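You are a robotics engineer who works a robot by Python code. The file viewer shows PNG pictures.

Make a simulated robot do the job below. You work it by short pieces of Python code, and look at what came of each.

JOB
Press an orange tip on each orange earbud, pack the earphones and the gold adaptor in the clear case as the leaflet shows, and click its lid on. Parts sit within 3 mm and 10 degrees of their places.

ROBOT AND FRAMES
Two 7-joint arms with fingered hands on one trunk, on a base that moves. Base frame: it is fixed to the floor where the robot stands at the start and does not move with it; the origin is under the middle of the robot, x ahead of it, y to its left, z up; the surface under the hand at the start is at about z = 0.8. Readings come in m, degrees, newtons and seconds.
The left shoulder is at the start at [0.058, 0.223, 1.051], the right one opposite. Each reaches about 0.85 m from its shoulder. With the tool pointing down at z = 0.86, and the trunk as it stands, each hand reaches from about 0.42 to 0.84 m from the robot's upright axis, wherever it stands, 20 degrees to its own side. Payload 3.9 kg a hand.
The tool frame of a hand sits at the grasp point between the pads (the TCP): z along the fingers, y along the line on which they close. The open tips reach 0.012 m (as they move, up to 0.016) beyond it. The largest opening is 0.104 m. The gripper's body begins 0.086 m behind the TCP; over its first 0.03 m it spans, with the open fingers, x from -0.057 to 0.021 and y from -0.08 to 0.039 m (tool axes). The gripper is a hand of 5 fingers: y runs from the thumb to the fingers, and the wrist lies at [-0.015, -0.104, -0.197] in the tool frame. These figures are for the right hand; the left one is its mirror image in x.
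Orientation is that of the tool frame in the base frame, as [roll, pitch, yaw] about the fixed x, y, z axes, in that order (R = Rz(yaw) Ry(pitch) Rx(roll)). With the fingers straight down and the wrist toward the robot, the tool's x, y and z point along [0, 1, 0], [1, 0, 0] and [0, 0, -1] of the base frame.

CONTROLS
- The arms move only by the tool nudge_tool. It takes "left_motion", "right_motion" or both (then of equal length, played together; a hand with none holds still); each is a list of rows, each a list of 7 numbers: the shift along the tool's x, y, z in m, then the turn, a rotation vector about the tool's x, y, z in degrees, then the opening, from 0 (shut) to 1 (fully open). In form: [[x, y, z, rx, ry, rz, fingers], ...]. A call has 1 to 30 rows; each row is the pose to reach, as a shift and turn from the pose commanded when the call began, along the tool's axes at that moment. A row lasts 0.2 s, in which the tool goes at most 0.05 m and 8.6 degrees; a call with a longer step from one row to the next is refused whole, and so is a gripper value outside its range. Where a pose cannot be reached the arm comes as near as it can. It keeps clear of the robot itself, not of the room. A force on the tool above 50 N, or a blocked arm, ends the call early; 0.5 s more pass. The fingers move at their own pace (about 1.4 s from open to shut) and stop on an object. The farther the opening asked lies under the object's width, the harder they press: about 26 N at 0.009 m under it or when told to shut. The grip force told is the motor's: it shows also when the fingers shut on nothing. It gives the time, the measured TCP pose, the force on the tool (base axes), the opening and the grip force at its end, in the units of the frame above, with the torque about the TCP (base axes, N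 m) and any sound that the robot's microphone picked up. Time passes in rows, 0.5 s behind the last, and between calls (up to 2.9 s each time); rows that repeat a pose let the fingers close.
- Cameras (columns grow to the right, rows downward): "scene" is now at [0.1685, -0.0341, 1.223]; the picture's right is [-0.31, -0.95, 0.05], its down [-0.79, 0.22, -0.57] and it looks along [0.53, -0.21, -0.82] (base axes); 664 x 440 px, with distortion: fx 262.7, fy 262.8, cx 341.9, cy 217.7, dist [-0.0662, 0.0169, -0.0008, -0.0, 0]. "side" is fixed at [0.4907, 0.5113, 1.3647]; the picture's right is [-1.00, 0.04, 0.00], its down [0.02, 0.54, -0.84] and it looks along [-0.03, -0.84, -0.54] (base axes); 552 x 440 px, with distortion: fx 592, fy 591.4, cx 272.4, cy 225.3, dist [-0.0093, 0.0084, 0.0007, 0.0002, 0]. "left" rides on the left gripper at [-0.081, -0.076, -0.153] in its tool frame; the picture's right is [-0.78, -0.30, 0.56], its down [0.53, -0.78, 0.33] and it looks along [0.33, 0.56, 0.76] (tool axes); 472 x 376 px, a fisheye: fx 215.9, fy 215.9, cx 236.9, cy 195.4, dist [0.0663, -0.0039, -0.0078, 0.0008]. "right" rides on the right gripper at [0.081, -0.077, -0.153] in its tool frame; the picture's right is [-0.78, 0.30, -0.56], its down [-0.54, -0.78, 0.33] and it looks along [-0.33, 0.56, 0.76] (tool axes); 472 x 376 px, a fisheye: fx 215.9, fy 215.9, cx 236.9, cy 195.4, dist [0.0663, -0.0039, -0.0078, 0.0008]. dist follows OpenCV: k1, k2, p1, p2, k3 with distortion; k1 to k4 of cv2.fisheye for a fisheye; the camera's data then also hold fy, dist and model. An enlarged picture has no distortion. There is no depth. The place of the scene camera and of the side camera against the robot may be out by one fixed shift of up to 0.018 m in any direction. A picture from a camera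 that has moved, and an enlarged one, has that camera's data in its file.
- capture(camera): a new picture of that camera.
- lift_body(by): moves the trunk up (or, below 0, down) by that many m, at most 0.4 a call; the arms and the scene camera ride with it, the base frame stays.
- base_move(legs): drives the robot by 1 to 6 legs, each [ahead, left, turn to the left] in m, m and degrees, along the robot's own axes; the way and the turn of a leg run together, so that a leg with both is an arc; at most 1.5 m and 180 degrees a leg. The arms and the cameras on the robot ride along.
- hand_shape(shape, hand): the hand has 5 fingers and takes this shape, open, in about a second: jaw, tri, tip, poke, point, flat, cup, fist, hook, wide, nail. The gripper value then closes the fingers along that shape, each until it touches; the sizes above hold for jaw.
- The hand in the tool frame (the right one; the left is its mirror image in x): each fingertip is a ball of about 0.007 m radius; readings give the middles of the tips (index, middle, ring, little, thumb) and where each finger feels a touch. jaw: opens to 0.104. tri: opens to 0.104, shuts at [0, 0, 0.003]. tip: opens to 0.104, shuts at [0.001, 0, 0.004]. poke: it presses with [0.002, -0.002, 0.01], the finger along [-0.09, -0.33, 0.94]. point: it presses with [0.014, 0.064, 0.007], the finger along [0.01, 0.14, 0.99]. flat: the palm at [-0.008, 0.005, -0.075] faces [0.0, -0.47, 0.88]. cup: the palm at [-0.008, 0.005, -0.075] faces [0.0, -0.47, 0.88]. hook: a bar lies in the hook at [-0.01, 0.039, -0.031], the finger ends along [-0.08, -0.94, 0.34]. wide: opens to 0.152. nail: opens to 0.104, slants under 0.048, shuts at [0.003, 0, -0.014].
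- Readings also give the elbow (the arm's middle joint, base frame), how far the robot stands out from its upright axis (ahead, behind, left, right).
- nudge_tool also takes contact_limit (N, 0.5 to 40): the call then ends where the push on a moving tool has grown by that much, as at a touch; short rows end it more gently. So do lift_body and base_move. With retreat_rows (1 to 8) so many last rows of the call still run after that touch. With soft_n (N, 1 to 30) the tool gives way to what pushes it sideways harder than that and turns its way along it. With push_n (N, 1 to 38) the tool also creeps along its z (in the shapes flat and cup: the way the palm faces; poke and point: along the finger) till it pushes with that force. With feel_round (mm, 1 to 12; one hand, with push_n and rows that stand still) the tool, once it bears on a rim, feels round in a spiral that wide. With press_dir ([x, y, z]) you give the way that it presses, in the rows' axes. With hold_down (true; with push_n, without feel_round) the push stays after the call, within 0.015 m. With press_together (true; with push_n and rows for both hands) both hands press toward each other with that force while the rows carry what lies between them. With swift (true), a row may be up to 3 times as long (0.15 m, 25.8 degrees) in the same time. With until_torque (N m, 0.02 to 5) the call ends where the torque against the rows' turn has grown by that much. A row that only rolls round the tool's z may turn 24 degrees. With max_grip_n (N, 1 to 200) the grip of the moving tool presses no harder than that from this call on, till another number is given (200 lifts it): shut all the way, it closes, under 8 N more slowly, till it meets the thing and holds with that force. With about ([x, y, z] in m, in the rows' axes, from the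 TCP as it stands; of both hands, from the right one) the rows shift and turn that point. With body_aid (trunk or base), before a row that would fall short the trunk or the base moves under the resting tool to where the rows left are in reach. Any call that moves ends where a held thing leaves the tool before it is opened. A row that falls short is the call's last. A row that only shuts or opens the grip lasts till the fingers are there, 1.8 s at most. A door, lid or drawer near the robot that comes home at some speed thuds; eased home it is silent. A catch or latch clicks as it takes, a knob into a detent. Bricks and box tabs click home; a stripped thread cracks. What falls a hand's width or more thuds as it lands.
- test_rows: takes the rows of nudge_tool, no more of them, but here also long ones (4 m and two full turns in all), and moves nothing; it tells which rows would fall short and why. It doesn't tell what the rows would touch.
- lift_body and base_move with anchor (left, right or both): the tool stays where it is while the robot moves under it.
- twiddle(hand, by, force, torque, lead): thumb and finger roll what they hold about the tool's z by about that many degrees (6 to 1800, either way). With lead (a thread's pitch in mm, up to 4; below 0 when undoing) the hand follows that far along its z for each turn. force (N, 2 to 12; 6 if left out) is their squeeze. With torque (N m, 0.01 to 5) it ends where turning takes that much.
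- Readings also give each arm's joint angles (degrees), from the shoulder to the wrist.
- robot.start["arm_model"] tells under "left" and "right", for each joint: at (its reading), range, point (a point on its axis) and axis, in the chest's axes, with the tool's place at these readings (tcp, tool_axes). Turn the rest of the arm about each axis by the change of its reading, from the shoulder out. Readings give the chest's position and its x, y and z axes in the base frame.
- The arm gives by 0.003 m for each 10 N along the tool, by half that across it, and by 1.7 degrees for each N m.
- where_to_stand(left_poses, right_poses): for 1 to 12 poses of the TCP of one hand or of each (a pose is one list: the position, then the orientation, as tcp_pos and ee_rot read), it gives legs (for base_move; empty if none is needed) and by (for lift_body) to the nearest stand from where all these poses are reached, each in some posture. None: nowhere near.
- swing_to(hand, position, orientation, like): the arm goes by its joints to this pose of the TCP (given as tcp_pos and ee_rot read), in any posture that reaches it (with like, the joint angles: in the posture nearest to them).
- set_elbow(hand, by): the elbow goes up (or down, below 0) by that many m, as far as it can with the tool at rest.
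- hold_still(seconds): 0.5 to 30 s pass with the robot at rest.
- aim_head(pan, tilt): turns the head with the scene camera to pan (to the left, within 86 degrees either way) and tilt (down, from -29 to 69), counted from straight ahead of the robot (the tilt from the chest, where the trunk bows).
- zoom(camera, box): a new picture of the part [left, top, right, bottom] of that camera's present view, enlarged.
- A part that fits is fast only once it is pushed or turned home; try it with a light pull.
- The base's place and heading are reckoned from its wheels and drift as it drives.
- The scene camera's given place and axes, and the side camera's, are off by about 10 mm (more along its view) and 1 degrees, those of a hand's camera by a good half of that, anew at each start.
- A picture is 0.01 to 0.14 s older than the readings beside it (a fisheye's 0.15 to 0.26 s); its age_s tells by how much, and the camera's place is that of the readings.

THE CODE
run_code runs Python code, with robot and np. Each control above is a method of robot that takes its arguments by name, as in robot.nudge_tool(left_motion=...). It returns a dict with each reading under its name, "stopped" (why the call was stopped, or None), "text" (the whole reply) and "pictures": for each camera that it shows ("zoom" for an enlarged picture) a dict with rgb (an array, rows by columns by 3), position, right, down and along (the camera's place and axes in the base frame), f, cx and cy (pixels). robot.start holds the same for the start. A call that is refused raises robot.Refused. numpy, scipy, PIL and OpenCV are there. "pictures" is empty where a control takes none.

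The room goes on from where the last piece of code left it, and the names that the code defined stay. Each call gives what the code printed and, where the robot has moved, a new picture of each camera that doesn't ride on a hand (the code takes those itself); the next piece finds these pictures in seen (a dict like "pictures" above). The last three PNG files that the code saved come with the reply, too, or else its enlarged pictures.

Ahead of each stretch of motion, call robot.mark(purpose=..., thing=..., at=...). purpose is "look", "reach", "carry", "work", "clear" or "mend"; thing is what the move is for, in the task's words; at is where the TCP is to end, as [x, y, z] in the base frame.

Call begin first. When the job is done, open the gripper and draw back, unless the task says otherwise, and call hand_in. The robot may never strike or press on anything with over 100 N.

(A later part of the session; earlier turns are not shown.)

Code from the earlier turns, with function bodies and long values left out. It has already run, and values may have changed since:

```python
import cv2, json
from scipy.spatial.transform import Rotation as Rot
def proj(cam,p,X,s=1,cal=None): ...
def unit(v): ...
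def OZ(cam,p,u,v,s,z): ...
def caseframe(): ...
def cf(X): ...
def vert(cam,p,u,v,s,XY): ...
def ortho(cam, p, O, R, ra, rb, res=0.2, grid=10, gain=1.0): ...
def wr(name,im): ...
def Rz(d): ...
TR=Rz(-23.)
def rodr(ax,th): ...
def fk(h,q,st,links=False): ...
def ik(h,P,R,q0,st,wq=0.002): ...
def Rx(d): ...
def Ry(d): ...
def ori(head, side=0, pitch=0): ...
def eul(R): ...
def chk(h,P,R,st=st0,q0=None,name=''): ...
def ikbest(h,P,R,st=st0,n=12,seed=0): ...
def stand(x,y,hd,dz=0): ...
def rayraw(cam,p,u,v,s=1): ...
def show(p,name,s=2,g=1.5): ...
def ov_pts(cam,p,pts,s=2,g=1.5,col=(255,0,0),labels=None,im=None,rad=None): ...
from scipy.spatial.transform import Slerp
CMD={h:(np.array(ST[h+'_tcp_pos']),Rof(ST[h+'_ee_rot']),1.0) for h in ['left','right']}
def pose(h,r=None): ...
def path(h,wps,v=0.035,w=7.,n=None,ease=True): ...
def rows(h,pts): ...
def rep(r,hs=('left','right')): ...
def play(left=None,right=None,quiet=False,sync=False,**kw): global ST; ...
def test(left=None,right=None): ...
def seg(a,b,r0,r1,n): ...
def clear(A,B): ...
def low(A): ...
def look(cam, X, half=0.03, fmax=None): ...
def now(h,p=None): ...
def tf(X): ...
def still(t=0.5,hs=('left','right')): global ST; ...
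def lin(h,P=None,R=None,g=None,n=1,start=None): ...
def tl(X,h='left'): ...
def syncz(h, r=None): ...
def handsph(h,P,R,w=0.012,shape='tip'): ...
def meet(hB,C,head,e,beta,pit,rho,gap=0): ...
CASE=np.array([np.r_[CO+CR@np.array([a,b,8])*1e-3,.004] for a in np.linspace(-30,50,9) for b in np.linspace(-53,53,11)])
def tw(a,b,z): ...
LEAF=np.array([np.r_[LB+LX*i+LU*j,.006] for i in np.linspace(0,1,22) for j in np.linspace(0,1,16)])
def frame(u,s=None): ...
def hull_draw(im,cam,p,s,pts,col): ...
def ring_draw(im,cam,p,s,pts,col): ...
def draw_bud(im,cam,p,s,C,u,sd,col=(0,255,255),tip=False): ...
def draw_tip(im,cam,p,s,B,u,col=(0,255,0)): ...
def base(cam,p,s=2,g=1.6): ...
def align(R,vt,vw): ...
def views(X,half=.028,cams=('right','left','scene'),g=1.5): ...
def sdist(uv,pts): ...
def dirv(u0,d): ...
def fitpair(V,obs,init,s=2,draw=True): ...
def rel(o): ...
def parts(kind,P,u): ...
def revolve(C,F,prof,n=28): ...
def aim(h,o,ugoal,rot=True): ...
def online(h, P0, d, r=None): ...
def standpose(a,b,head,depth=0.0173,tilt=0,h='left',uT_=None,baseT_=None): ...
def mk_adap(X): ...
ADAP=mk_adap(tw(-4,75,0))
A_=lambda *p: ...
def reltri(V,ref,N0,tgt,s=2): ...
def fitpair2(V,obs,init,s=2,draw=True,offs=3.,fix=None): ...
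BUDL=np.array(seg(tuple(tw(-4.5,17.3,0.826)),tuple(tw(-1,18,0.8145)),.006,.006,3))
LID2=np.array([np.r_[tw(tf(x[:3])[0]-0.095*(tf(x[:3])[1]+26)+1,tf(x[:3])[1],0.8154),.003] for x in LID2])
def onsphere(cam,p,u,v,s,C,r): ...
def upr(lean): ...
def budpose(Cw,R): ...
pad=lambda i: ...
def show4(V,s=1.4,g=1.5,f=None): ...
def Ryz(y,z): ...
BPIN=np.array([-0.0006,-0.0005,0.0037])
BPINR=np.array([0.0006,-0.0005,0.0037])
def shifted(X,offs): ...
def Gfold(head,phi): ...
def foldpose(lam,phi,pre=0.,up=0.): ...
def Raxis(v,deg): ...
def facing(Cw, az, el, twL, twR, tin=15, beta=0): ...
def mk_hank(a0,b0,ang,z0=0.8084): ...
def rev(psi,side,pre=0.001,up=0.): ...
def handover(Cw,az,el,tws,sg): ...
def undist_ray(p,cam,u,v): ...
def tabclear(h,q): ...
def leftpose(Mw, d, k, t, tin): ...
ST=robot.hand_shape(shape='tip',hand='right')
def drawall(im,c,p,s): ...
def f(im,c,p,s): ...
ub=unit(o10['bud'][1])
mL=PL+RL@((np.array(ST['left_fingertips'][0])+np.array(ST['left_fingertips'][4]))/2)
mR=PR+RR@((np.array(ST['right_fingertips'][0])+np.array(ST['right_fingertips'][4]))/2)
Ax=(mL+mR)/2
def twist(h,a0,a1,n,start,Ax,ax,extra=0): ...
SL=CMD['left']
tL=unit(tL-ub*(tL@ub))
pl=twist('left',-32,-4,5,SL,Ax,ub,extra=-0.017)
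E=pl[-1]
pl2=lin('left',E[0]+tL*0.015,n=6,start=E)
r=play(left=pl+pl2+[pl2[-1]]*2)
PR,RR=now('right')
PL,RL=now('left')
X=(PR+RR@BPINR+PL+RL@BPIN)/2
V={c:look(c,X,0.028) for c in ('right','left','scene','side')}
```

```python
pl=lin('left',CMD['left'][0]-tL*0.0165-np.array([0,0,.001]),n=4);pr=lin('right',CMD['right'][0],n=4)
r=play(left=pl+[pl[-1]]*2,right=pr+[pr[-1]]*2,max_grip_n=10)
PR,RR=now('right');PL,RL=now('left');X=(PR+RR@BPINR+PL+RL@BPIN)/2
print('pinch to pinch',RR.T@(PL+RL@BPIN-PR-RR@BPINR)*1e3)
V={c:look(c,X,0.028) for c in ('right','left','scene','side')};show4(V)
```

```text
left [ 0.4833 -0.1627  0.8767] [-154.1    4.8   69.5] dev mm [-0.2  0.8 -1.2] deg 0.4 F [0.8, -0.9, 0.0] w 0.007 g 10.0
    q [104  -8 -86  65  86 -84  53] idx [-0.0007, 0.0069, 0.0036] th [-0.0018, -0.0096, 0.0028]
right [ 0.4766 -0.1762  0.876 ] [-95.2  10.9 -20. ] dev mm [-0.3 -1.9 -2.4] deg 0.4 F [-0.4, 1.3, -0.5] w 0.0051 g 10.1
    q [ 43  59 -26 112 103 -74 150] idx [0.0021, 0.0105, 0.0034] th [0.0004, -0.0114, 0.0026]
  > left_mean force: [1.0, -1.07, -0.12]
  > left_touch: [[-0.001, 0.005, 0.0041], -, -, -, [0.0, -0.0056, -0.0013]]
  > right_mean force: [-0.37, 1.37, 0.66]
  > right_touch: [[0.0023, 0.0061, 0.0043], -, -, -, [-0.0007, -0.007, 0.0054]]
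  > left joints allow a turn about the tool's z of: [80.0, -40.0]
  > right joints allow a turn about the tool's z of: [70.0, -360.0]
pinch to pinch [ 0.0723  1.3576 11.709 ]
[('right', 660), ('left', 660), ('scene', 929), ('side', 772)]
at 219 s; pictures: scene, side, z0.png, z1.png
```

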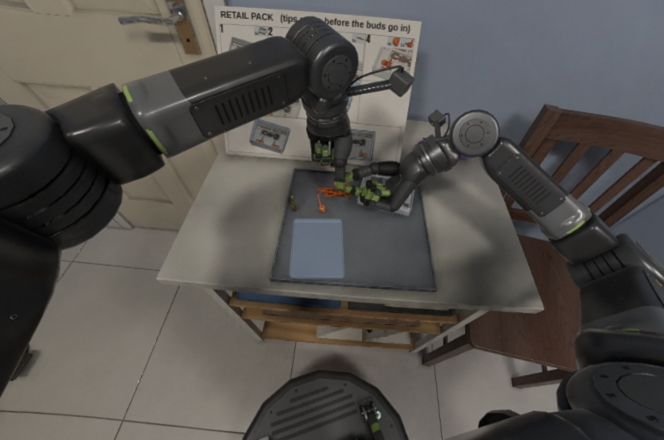

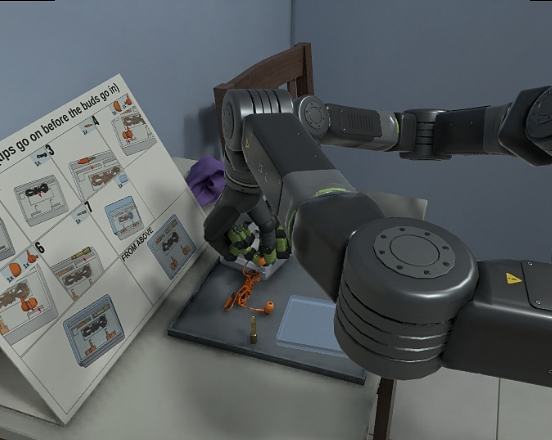

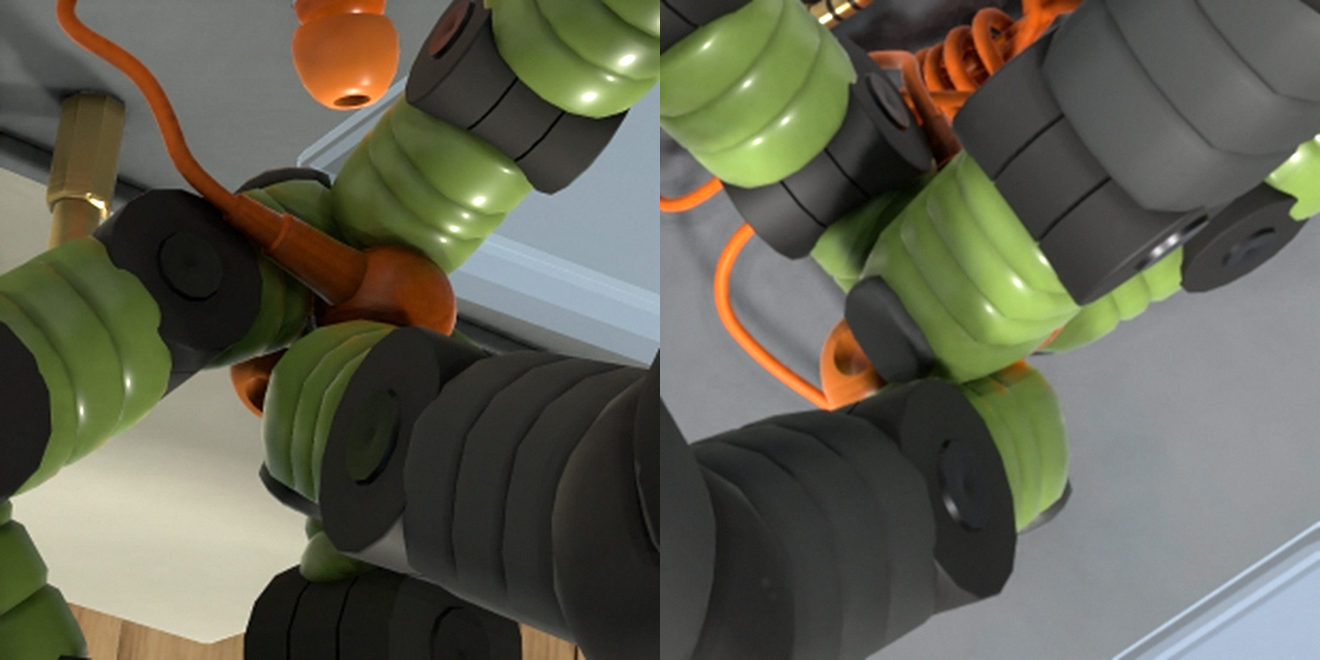

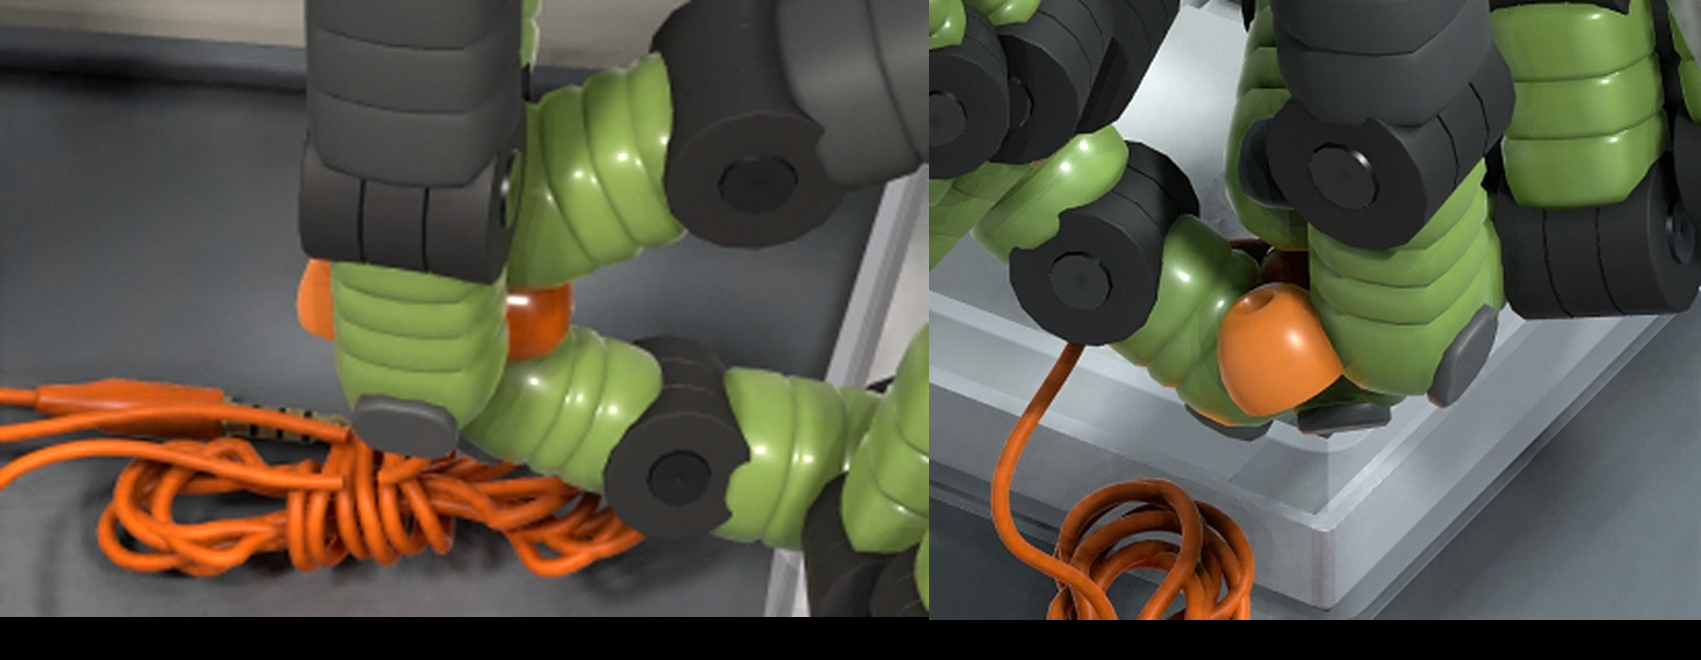

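```python
print('ADAP',tf(ADAP[0,:3]),'BUDL',tf(BUDL[0,:3]))
HANK=mk_hank(32,2,0)
def asm(az,el,roll):
    u=TR@np.array([np.cos(np.radians(az))*np.cos(np.radians(el)),np.sin(np.radians(az))*np.cos(np.radians(el)),np.sin(np.radians(el))])
    t0=unit(np.array([0,0,1.])-u*u[2]);t=Raxis(u,roll)@t0
    return u,t,np.cross(u,t)
def pullposes(Cb,u,t,k,gam,ur=.0035,ul=.010,tl_=.001,bR=0):
    RRp=Raxis(k,bR)@np.c_[k,-t,u];PRp=Cb+u*ur-RRp@np.array([.0008,-.0012,.0035])
    zl=-(u*np.cos(np.radians(gam))+t*np.sin(np.radians(gam)));RLp=np.c_[np.cross(k,zl),k,zl]
    PLp=Cb+u*ul+t*tl_-RLp@np.array([-.0008,-.0012,.0035])
    return PLp,RLp,PRp,RRp
print('now u',TR.T@ub,'roll',np.degrees(np.arcsin(tL@np.cross(ub,[0,0,1.]))), 'Cb',tf(PR+RR@BPINR+ub*.003))
qL=np.array(ST['left_joint angles']);qR=np.array(ST['right_joint angles'])
out=[]
for az in (75,90,105):
  for el in (-10,0,10):
    for roll in (30,45,60):
      u,t,k=asm(az,el,roll)
      for cb in ((18,-22,.880),(10,-15,.885)):
        Cb=tw(*cb)
        PLp,RLp,PRp,RRp=pullposes(Cb,u,t,k,0)
        B=handsph('right',PRp,RRp,.008);cr=min(clear(B,o)[0] for o in (CASE,LEAF));cr2=min(clear(handsph('right',PRp-u*.025,RRp,.008),o)[0] for o in (CASE,LEAF))
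        qr,e3,e4,m2=ik('right',PRp,RRp,qR,ST)
        if e3>1 or min(cr,cr2)<5: continue
        for gam in (0,15,30):
            PLp,RLp,_,_=pullposes(Cb,u,t,k,gam)
            cl=min(min(clear(handsph('left',PLp+u*d,RLp,.008),o)[0] for o in (ADAP,LEAF,LID2,HANK,BUDL)) for d in (0,.02,.04))
            if cl<3: continue
            ql,e1,e2,m1=ik('left',PLp,RLp,qL,ST)
            if e1>1: continue
            out.append((az,el,roll,cb,gam,cr,cr2,cl,round(m1),round(m2),tabclear('left',ql),tabclear('right',qr),ql.round().astype(int).tolist()))
for o in out: print(*o)
```

```text
ADAP [-4. 75. -2.] BUDL [-4.5 17.3 12. ]
now u [-0.0205  0.9985 -0.051 ] roll 30.156189154498747 Cb [ 17.5 -21.   63.5]
75 -10 30 (18, -22, 0.88) 15 33.7 38.0 3.3 30 2 37 162 [67, 7, -54, 68, 108, -64, 48]
75 -10 30 (18, -22, 0.88) 30 33.7 38.0 16.2 29 2 78 162 [76, 6, -61, 64, 107, -69, 43]
75 -10 30 (10, -15, 0.885) 15 43.7 48.2 8.9 32 1 39 167 [66, 9, -53, 71, 107, -64, 49]
75 -10 30 (10, -15, 0.885) 30 43.7 48.2 21.1 30 1 79 167 [76, 7, -61, 67, 107, -69, 45]
75 -10 45 (18, -22, 0.88) 30 41.6 45.7 12.1 23 4 103 149 [83, 0, -67, 49, 114, -80, 47]
75 -10 45 (10, -15, 0.885) 15 51.6 55.7 8.8 30 3 59 154 [72, 7, -57, 64, 111, -72, 59]
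75 -10 45 (10, -15, 0.885) 30 51.6 55.7 17.4 25 3 102 154 [82, 2, -66, 53, 114, -80, 49]
75 -10 60 (18, -22, 0.88) 15 31.2 49.4 6.2 24 2 81 131 [79, 1, -63, 50, 117, -81, 64]
75 -10 60 (18, -22, 0.88) 30 31.2 49.4 11.7 12 2 130 131 [89, -11, -73, 26, 122, -94, 46]
75 -10 60 (10, -15, 0.885) 15 32.1 50.9 3.6 26 2 79 136 [78, 3, -63, 54, 116, -81, 66]
75 -10 60 (10, -15, 0.885) 30 32.1 50.9 14.6 16 2 128 136 [88, -7, -72, 34, 122, -92, 49]
75 0 30 (18, -22, 0.88) 15 24.0 25.8 13.9 32 12 67 129 [73, 9, -60, 72, 103, -62, 53]
75 0 30 (18, -22, 0.88) 30 24.0 25.8 28.2 29 12 109 129 [83, 6, -68, 67, 104, -68, 48]
75 0 30 (10, -15, 0.885) 15 34.5 36.0 14.7 34 11 69 134 [72, 11, -59, 75, 103, -63, 54]
75 0 30 (10, -15, 0.885) 30 34.5 36.0 25.4 31 11 111 134 [82, 8, -67, 70, 103, -69, 50]
75 0 45 (18, -22, 0.88) 0 30.7 32.8 4.2 34 13 50 116 [69, 11, -58, 74, 104, -61, 71]
75 0 45 (18, -22, 0.88) 15 30.7 32.8 13.8 29 13 87 116 [78, 6, -64, 65, 108, -71, 62]
75 0 45 (18, -22, 0.88) 30 30.7 32.8 24.6 23 13 130 116 [88, 0, -72, 53, 111, -78, 52]
75 0 45 (10, -15, 0.885) 15 32.2 43.2 9.4 31 12 89 121 [78, 8, -64, 68, 107, -71, 63]
75 0 45 (10, -15, 0.885) 30 32.2 43.2 22.9 26 12 130 121 [88, 3, -72, 57, 111, -79, 53]
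75 0 60 (18, -22, 0.88) 15 9.8 32.9 14.2 25 9 108 97 [84, 2, -69, 54, 114, -80, 69]
75 0 60 (18, -22, 0.88) 30 9.8 32.9 24.3 14 9 152 97 [93, -9, -78, 33, 119, -91, 52]
75 0 60 (10, -15, 0.885) 15 8.2 29.6 7.9 27 9 109 102 [83, 4, -68, 58, 114, -80, 70]
75 0 60 (10, -15, 0.885) 30 8.2 29.6 21.6 17 9 151 102 [93, -6, -78, 39, 119, -90, 55]
75 10 30 (18, -22, 0.88) 0 16.4 16.9 13.0 36 20 60 86 [69, 13, -60, 80, 99, -54, 62]
75 10 30 (18, -22, 0.88) 15 16.4 16.9 26.2 33 20 99 86 [79, 10, -66, 75, 99, -62, 58]
75 10 30 (18, -22, 0.88) 30 16.4 16.9 38.8 29 20 140 86 [89, 6, -74, 69, 100, -68, 53]
75 10 30 (10, -15, 0.885) 0 26.9 26.9 10.5 38 18 63 93 [69, 15, -59, 83, 99, -55, 63]
75 10 30 (10, -15, 0.885) 15 26.9 26.9 20.6 35 18 102 93 [79, 12, -66, 78, 99, -62, 59]
75 10 30 (10, -15, 0.885) 30 26.9 26.9 34.6 31 18 142 93 [89, 8, -73, 72, 100, -69, 54]
75 10 45 (18, -22, 0.88) 0 8.9 16.6 12.4 35 20 82 78 [75, 12, -65, 78, 100, -60, 76]
75 10 45 (18, -22, 0.88) 15 8.9 16.6 22.4 30 20 119 78 [85, 7, -70, 68, 104, -70, 67]
75 10 45 (18, -22, 0.88) 30 8.9 16.6 36.5 23 20 159 78 [94, 0, -78, 56, 108, -78, 57]
75 10 45 (10, -15, 0.885) 0 7.9 26.0 7.1 37 20 86 85 [75, 14, -64, 80, 100, -61, 78]
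75 10 45 (10, -15, 0.885) 15 7.9 26.0 18.3 32 20 121 85 [85, 9, -70, 71, 104, -70, 68]
75 10 45 (10, -15, 0.885) 30 7.9 26.0 33.1 25 20 161 85 [94, 2, -78, 60, 108, -78, 58]
90 -10 30 (18, -22, 0.88) 30 21.4 24.3 6.6 37 14 78 149 [73, 14, -64, 82, 96, -54, 66]
90 -10 45 (18, -22, 0.88) 30 27.1 29.2 3.1 33 12 85 149 [77, 10, -64, 72, 104, -66, 68]
90 0 30 (18, -22, 0.88) 30 7.7 6.0 12.0 37 22 111 108 [81, 14, -70, 83, 91, -57, 72]
90 0 30 (10, -15, 0.885) 30 17.1 14.2 8.6 39 20 115 114 [81, 16, -70, 86, 91, -58, 73]
90 0 45 (18, -22, 0.88) 30 15.0 12.0 10.2 32 18 119 103 [84, 9, -71, 73, 101, -67, 74]
90 0 45 (10, -15, 0.885) 30 24.0 21.5 6.4 34 17 123 111 [84, 11, -71, 76, 101, -68, 75]
90 0 60 (18, -22, 0.88) 30 14.3 18.8 8.3 27 12 127 93 [87, 4, -73, 60, 110, -78, 76]
at 219 s; pictures: none, as the robot has not moved
```

```python
def mid(h,st=None):
    st=st or ST;P,R=now(h);f=np.array(st[h+'_fingertips']);return P+R@((f[0]+f[4])/2)
def meanpose(h):
    P,R=now(h);return P,R
PR,RR=now('right');mR=mid('right')
Rn=Raxis(ub,15)@RR;Pn=mR+ub*.0055-Rn@np.array([.0008,-.0008,.0032])
off=CMD['right'][0]-PR;print('cmd offset',off*1e3)
for w in (.005,.014):
    B=handsph('right',Pn,Rn,w);print(clear(B,CASE),clear(B,LEAF),clear(B,handsph('left',*now('left'),.002)))
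robot.mark(purpose='mend',thing='right earbud',at=Pn.tolist())
Pc=Pn+off*.5
pr=[(CMD['right'][0]-off*.3,CMD['right'][1],.125)]*2
pr+=lin('right',Pc,Rn,.125,n=4,start=pr[-1]);pr+=[pr[-1]]
r=play(right=pr)
PR,RR=now('right');PL,RL=now('left');X=(PR+RR@BPINR+PL+RL@BPIN)/2
print('err',(PR-Pn)*1e3,'pinch to pinch',RR.T@(PL+RL@BPIN-PR-RR@BPINR)*1e3)
V={c:look(c,X,0.028) for c in ('right','left','scene','side')};show4(V)
```

```text
cmd offset [-0.3709  2.7304  0.8041]
(np.float64(8.4), 14, 5) (np.float64(38.8), 74, 5) (np.float64(-3.1), 15, 16)
(np.float64(8.4), 14, 5) (np.float64(38.8), 74, 5) (np.float64(-2.2), 15, 17)
right [ 0.4814 -0.1733  0.8777] [-95.1  25.5 -20.4] dev mm [ 2.1 -2.4  0.2] deg 0.4 F [-0.9, -0.5, 0.2] w 0.0123 g 0.1
    q [ 47  55 -28 105 111 -81 156] idx [-0.0006, 0.0143, 0.0043] th [-0.0001, -0.0138, 0.0029]
  > left_touch: [[-0.0012, 0.004, 0.003], -, -, -, [0.0007, -0.0049, 0.0019]]
  > right_touch: [[0.0047, 0.0092, 0.0064], -, -, -, -]
  > right joints allow a turn about the tool's z of: [60.0, -360.0]
err [-0.0105 -0.8592 -0.1604] pinch to pinch [-1.5947  2.3236  6.5214]
[('right', 660), ('left', 660), ('scene', 929), ('side', 772)]
at 222 s; pictures: scene, side, z0.png, z1.png
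```

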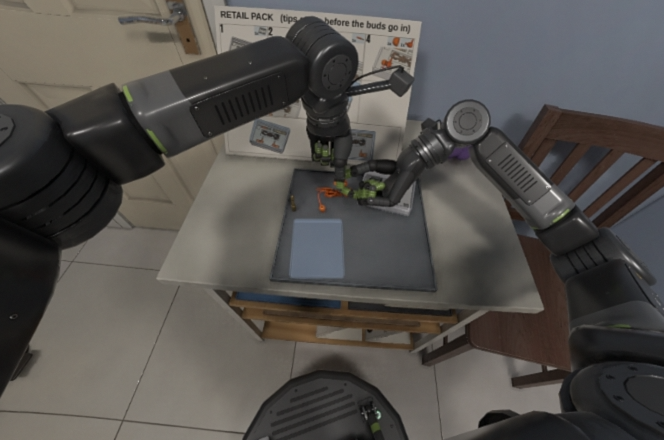

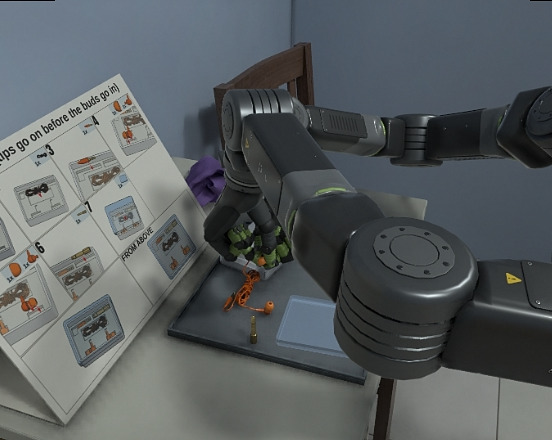

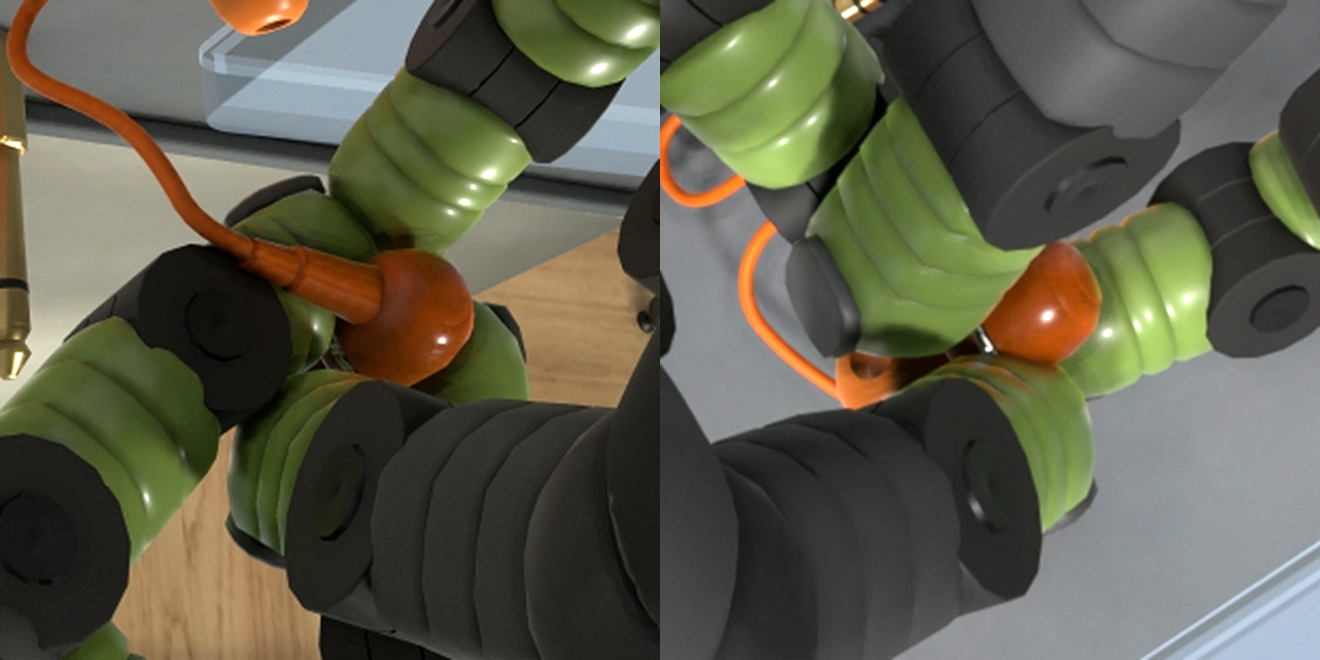

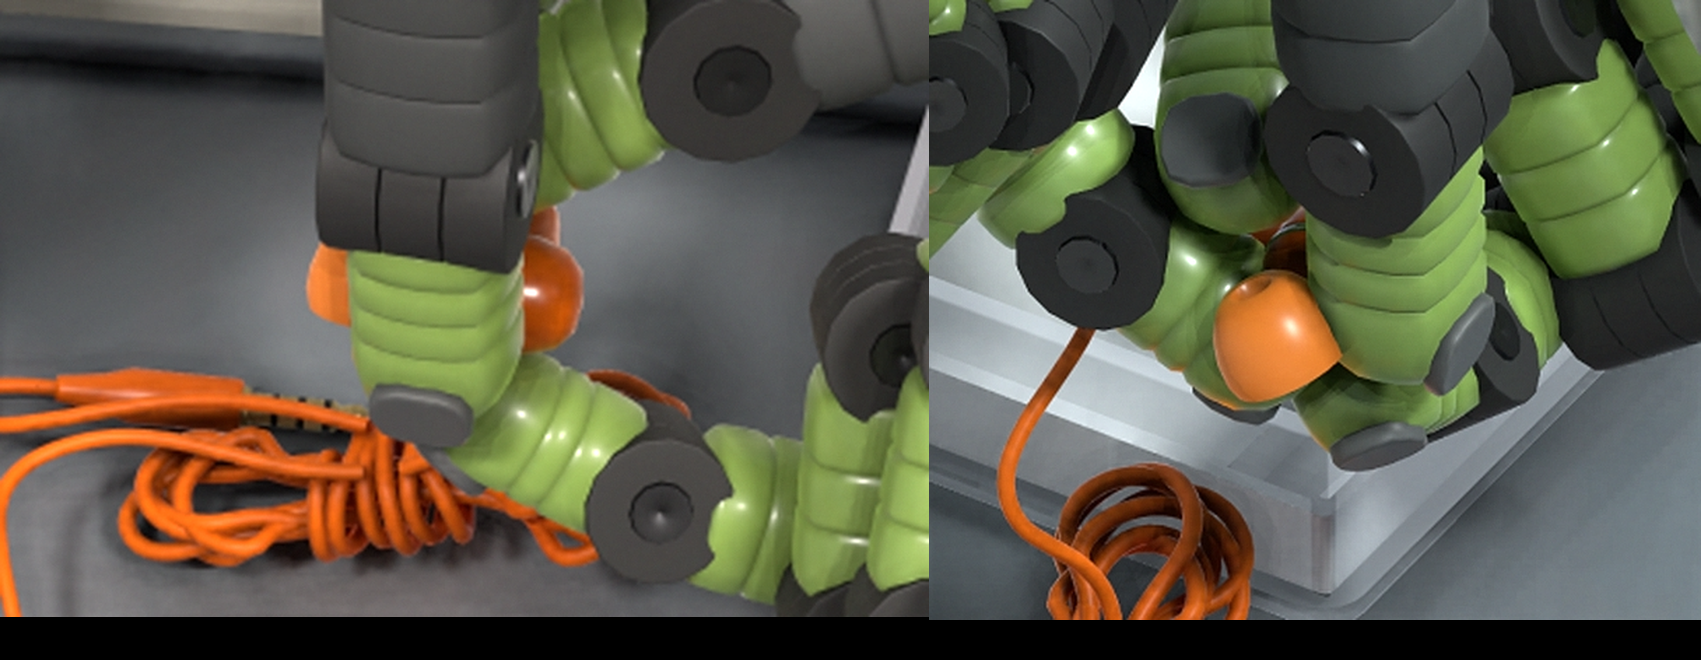

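```python
P,R,_=CMD['right']
pr=lin('right',P-ub*.0012,R,0.0,n=2);pr+=[pr[-1]]*2
r=play(right=pr,max_grip_n=10)
print(r['left_wrist_force'],r['left_fingertips'][0],r['left_fingertips'][4])
PR,RR=now('right');PL,RL=now('left');X=(PR+RR@BPINR+PL+RL@BPIN)/2
print('pinch to pinch',RR.T@(PL+RL@BPIN-PR-RR@BPINR)*1e3)
V={c:look(c,X,0.028) for c in ('right','left','scene','side')};show4(V)
```

```text
right [ 0.4798 -0.1743  0.8761] [-95.1  25.4 -20.4] dev mm [ 0.9 -2.3 -1.5] deg 0.5 F [-1.2, -0.3, 1.4] w 0.0005 g 9.7
    q [ 47  56 -28 105 111 -80 156] idx [0.0012, 0.0104, 0.0047] th [-0.001, -0.0096, 0.0049]
  > left_mean force: [1.32, 0.62, -0.69]
  > left_touch: [[-0.0019, 0.0053, 0.0041], -, -, -, [-0.0001, -0.0042, 0.0016]]
  > right_mean force: [-1.35, -0.34, 0.28]
  > right_touch: [[0.0007, 0.007, 0.0048], -, -, -, [-0.0003, -0.0051, 0.0043]]
  > right joints allow a turn about the tool's z of: [60.0, -360.0]
[0.5, 0.2, -1.4] [-0.0014, 0.0075, 0.0043] [0.0, -0.0099, 0.002]
pinch to pinch [-2.2171  3.6611  6.6297]
[('right', 660), ('left', 660), ('scene', 929), ('side', 772)]
at 224 s; pictures: scene, side, z0.png, z1.png
```

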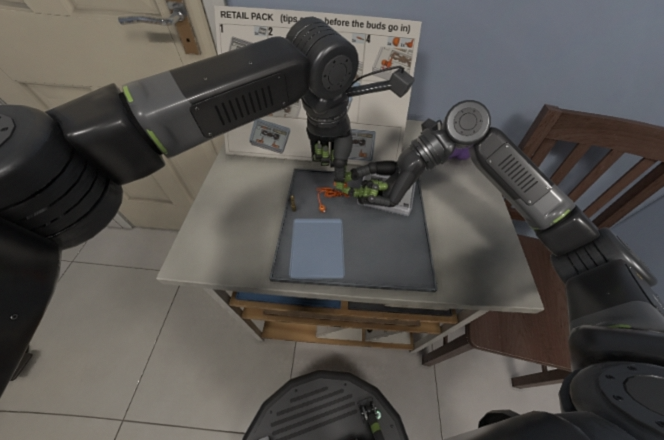

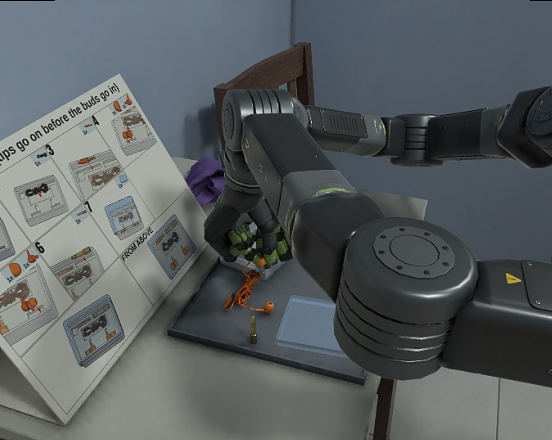

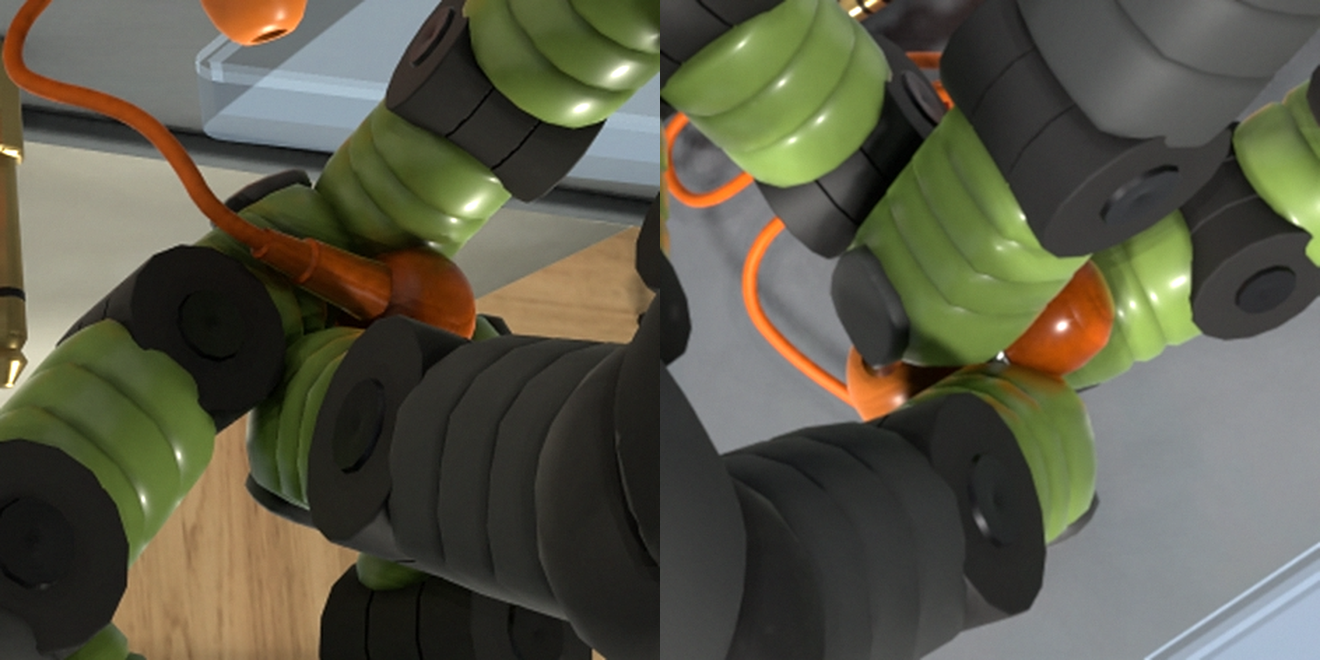

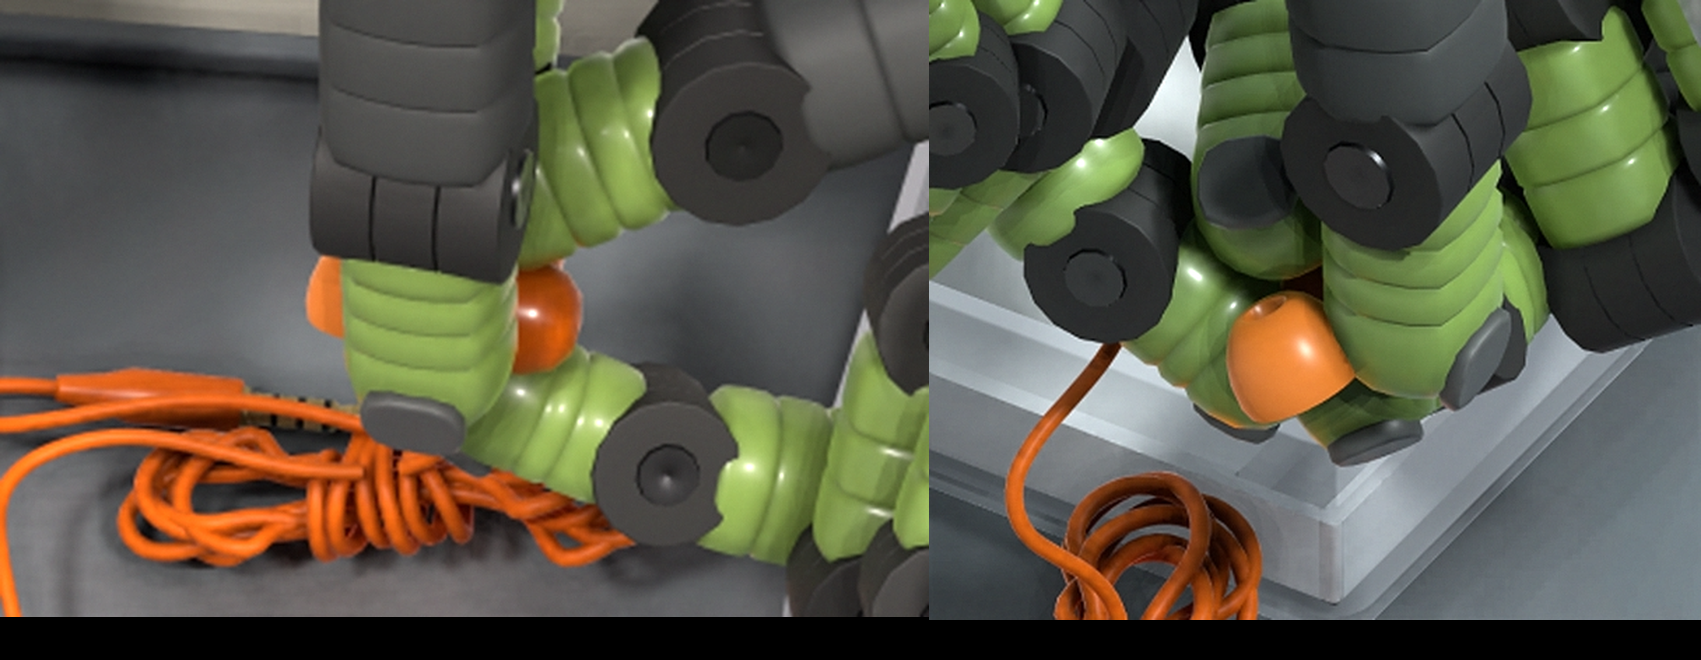

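```python
def checkpath(pl=None,pr=None,obsL=None,obsR=None,verbose=True,shapeL='tip',shapeR='tip',ikc=True):
    n=max(len(p) for p in (pl,pr) if p);q={h:np.array(ST[h+'_joint angles']) for h in ('left','right')};worst={}
    def upd(k,v,i):
        if k not in worst or v<worst[k][0]: worst[k]=(round(float(v),1),i)
    for i in range(n):
        S={}
        for h,p,obs,sh in (('left',pl,obsL,shapeL),('right',pr,obsR,shapeR)):
            P,R,g=p[min(i,len(p)-1)] if p else CMD[h]
            S[h]=handsph(h,P,R,max(g*.104+.002,.007),sh)
            if not p: continue
            for nm,o in (obs or {}).items(): upd(h[0]+'-'+nm,clear(S[h],o)[0],i)
            upd(h[0]+'-low',low(S[h]),i)
            if ikc:
                q[h],e1,e2,m=ik(h,P,R,q[h],ST);upd(h[0]+'-ikerr',-e1,i);upd(h[0]+'-margin',m,i);upd(h[0]+'-tab',tabclear(h,q[h]),i)
        upd('hands',clear(S['left'],S['right'])[0],i)
    if verbose: print(n,'rows',worst,{h:q[h].round().astype(int).tolist() for h in q})
    return worst
OBS=dict(adap=ADAP,case=CASE,leaf=LEAF,lid=LID2,hank=HANK,budl=BUDL)
u,t,k=asm(76,4,45);Cb=tw(18,-22,.879)
PLp,RLp,PRp,RRp=pullposes(Cb,u,t,k,25,ur=0,ul=.010+.016,tl_=0)
PL0,RL0,_=CMD['left']
pl=[(PL0,RL0,.19)]*2
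CMD_=CMD['left'];CMD['left']=pl[-1]
pl+=path('left',[(PL0+ub*.012+np.array([0,0,.003]),Slerp([0,1],Rot.from_matrix([RL0,RLp]))(.15).as_matrix(),.19),(PLp,RLp,.15)],n=11);CMD['left']=CMD_
pr=[CMD['right']]*4+path('right',[(PRp+np.array([0,.001,.001]),RRp,0)],n=9)
w=checkpath(pl,pr,OBS,OBS)
```

```text
13 rows {'l-adap': (24.7, 12), 'l-case': (45.2, 0), 'l-leaf': (69.1, 12), 'l-lid': (63.2, 0), 'l-hank': (33.3, 12), 'l-budl': (45.0, 3), 'l-low': (34.4, 12), 'l-ikerr': (-0.0, 12), 'l-margin': (14.1, 1), 'l-tab': (129.0, 12), 'r-adap': (85.6, 11), 'r-case': (8.3, 4), 'r-leaf': (39.5, 0), 'r-lid': (34.7, 12), 'r-hank': (37.6, 0), 'r-budl': (45.3, 0), 'r-low': (25.3, 12), 'r-ikerr': (-0.0, 12), 'r-margin': (19.0, 12), 'r-tab': (102.0, 12), 'hands': (5.2, 0)} {'left': [87, 4, -72, 59, 110, -76, 57], 'right': [61, 74, -63, 111, 142, -46, 153]}
at 224 s; pictures: none, as the robot has not moved
```

```python
robot.mark(purpose='mend',thing='orange tip on the right earbud',at=PLp.tolist())
r=play(left=pl+[pl[-1]]*2,right=pr+[pr[-1]]*2)
PR,RR=now('right');PL,RL=now('left');X=mid('right')+u*.007
V={c:look(c,X,0.022) for c in ('right','left','scene','side')};show4(V)
```

```text
left [ 0.4981 -0.1486  0.8811] [-117.4   37.5  106.8] dev mm [-1.   0.8  0.4] deg 0.2 F [-0.6, 0.6, -1.4] w 0.0151 g 0.1
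    q [ 88   5 -73  60 111 -75  57] idx [-0.0003, 0.0154, 0.0037] th [0.0001, -0.0156, 0.0028]
right [ 0.4783 -0.1758  0.8787] [-84.5  44.4 -33.3] dev mm [ 1.2 -2.8 -0.8] deg 0.5 F [0.1, 0.1, -0.6] w 0.0 g 4.5
    q [ 30  60 -20 111 120 -60 169] idx [0.0012, 0.0104, 0.0047] th [0.0002, -0.0115, 0.0039]
  > left_mean force: [-0.2, -0.11, -0.01]
  > right_mean force: [-0.39, 0.02, 0.16]
  > right_touch: [[0.0001, 0.0064, 0.0045], -, -, -, [-0.0012, -0.0059, 0.0049]]
  > left joints allow a turn about the tool's z of: [90.0, -50.0]
  > right joints allow a turn about the tool's z of: [50.0, -360.0]
[('right', 660), ('left', 660), ('scene', 929), ('side', 772)]
at 228 s; pictures: scene, side, z0.png, z1.png
```

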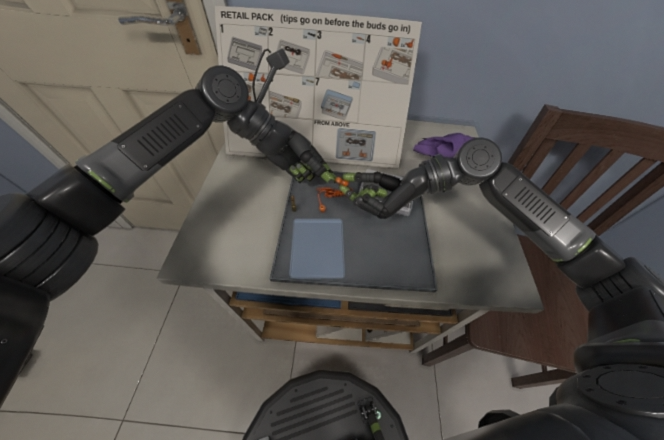

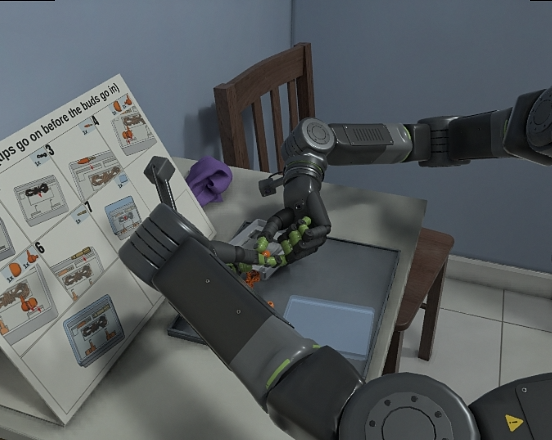

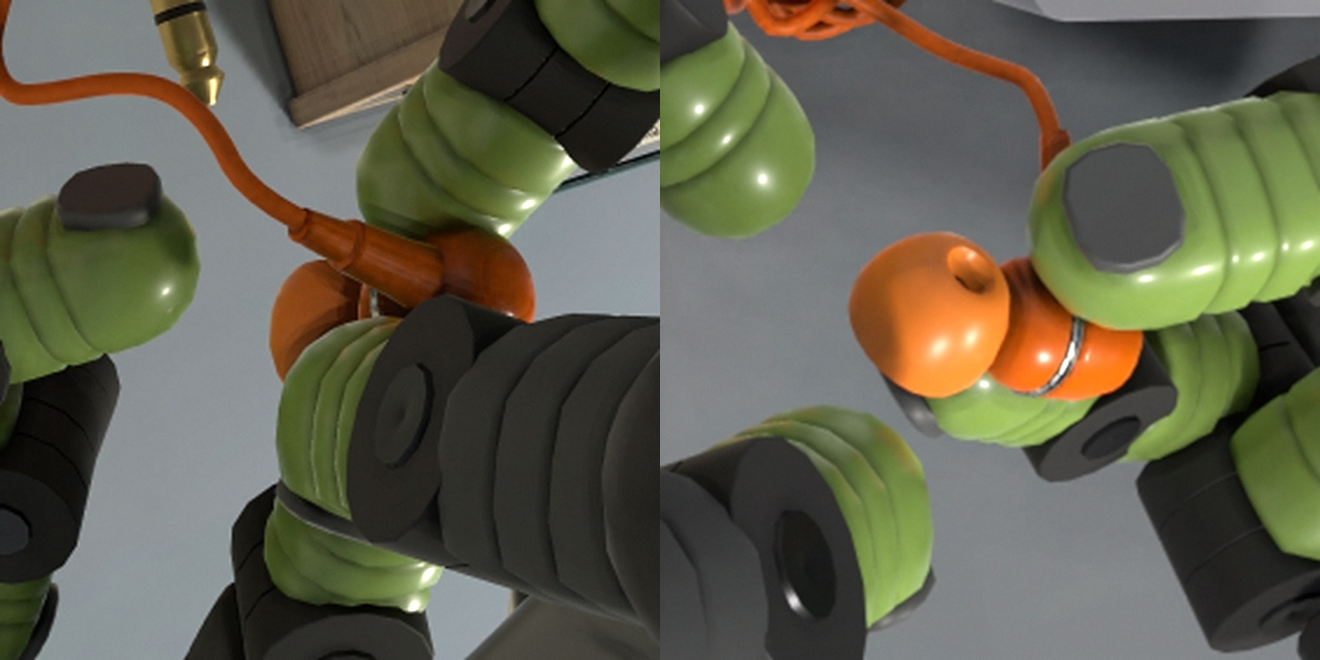

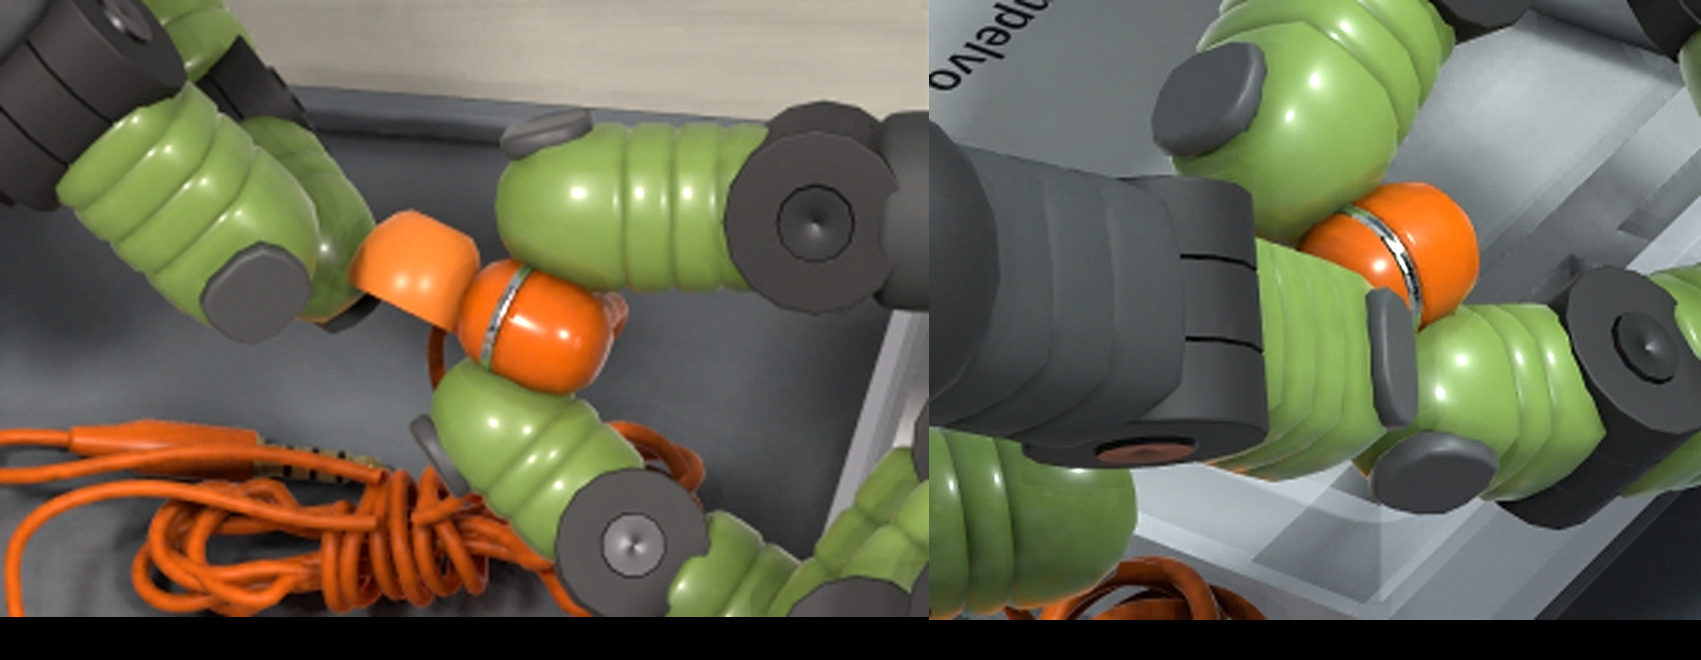

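```python
def A2(pts,dx=0): return np.array(pts,float)-[dx,0]
obs={('tip','right'):{'sil':A2([(320,261),(300,265),(283,282),(273,310),(271,340),(276,372)])},
('bud','right'):{'body':A2([(470,229),(497,234),(518,256),(531,283),(534,310)]),'ring':A2([(372,290),(374,305),(376,316)])},
('tip','left'):{'sil':A2([(925,233),(890,243),(864,270),(850,305),(855,342),(875,375),(900,393),(935,397),(970,385),(995,355),(1008,305),(1000,270),(975,240)],660),'hole':A2([(968,268)],660)[0]},
('bud','left'):{'body':A2([(1010,261),(995,382),(1040,397),(1090,397),(1120,385),(1138,360)],660),'ring':A2([(1078,325),(1072,355),(1058,382),(1040,393)],660)},
('tip','scene'):{'sil':A2([(351,280),(355,258),(370,235),(390,217),(408,210),(440,222),(470,238),(478,260),(375,297),(410,313),(440,326)])},
('bud','scene'):{'body':A2([(480,266),(500,259),(585,283),(605,305),(608,335),(595,370),(575,390),(555,394),(465,345),(459,320),(465,295)]),'ring':A2([(522,272),(505,300),(492,335),(485,362)])},
('bud','side'):{'body':A2([(1400,183),(1430,186),(1460,203),(1476,235),(1475,275),(1455,303),(1430,323),(1310,235),(1325,217)],929),'ring':A2([(1350,212),(1385,232),(1405,270),(1415,300)],929)}}
mR=mid('right');C0=mR+RR@np.array([-.001,.0008,-.001]);u0=RR[:,2];t0=-RR[:,1]
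o11=fitpair2(V,obs,{'tip':(C0+u0*.0123-t0*.003,t0),'bud':(C0,u0)},s=1.4)
B,t=o11['tip'];C,u=o11['bud'];k=unit(np.cross(u,t));tp=np.cross(k,u)
print('kink',np.degrees(np.arccos(u@t)),'base in (u,t,k)',np.array([u,tp,k])@(B-C)*1e3)
print('in right tool: bud',RR.T@(C-PR)*1e3,'u',RR.T@u,'t',RR.T@t)
print('in left tool: tip base',RL.T@(B-PL)*1e3,'u',RL.T@u,'t',RL.T@t,'k',RL.T@k)
def f(im,c,p,s):
    draw_tip(im,c,p,s,B,t);draw_bud(im,c,p,s,C,u,RR[:,0])
    for h,(P,R) in (('left',(PL,RL)),('right',(PR,RR))):
        for i in (0,4):
            X=P+R@np.array(ST[h+'_fingertips'][i]);uv=proj(c,p,X,s)[0];r=p['f']*s*.007/np.linalg.norm(X-p['position'])
            cv2.circle(im,tuple(int(v) for v in uv),int(r),(255,255,0) if h=='left' else (255,0,255),1,cv2.LINE_AA)
show4(V,f=f)
```

```text
rms 1.17 offsets [[3.5, 0.3], [-0.3, -0.7], [-0.3, -0.7], [-0.8, -0.1]] scale % [ 1.9 -4.1]
kink 85.27154015638303 base in (u,t,k) [12.1474 -3.2073  0.273 ]
in right tool: bud [-0.5855  0.2696  3.4333] u [ 0.1105 -0.0565  0.9923] t [ 0.0422 -0.9989  0.0215]
in left tool: tip base [-4.3727 -1.5091 18.049 ] u [ 0.3693  0.1177 -0.9218] t [-0.8956  0.0399 -0.4432] k [-0.0154  0.9926  0.1205]
[('right', 660), ('left', 660), ('scene', 929), ('side', 772)]
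at 228 s; pictures: z0.png, z1.png
```

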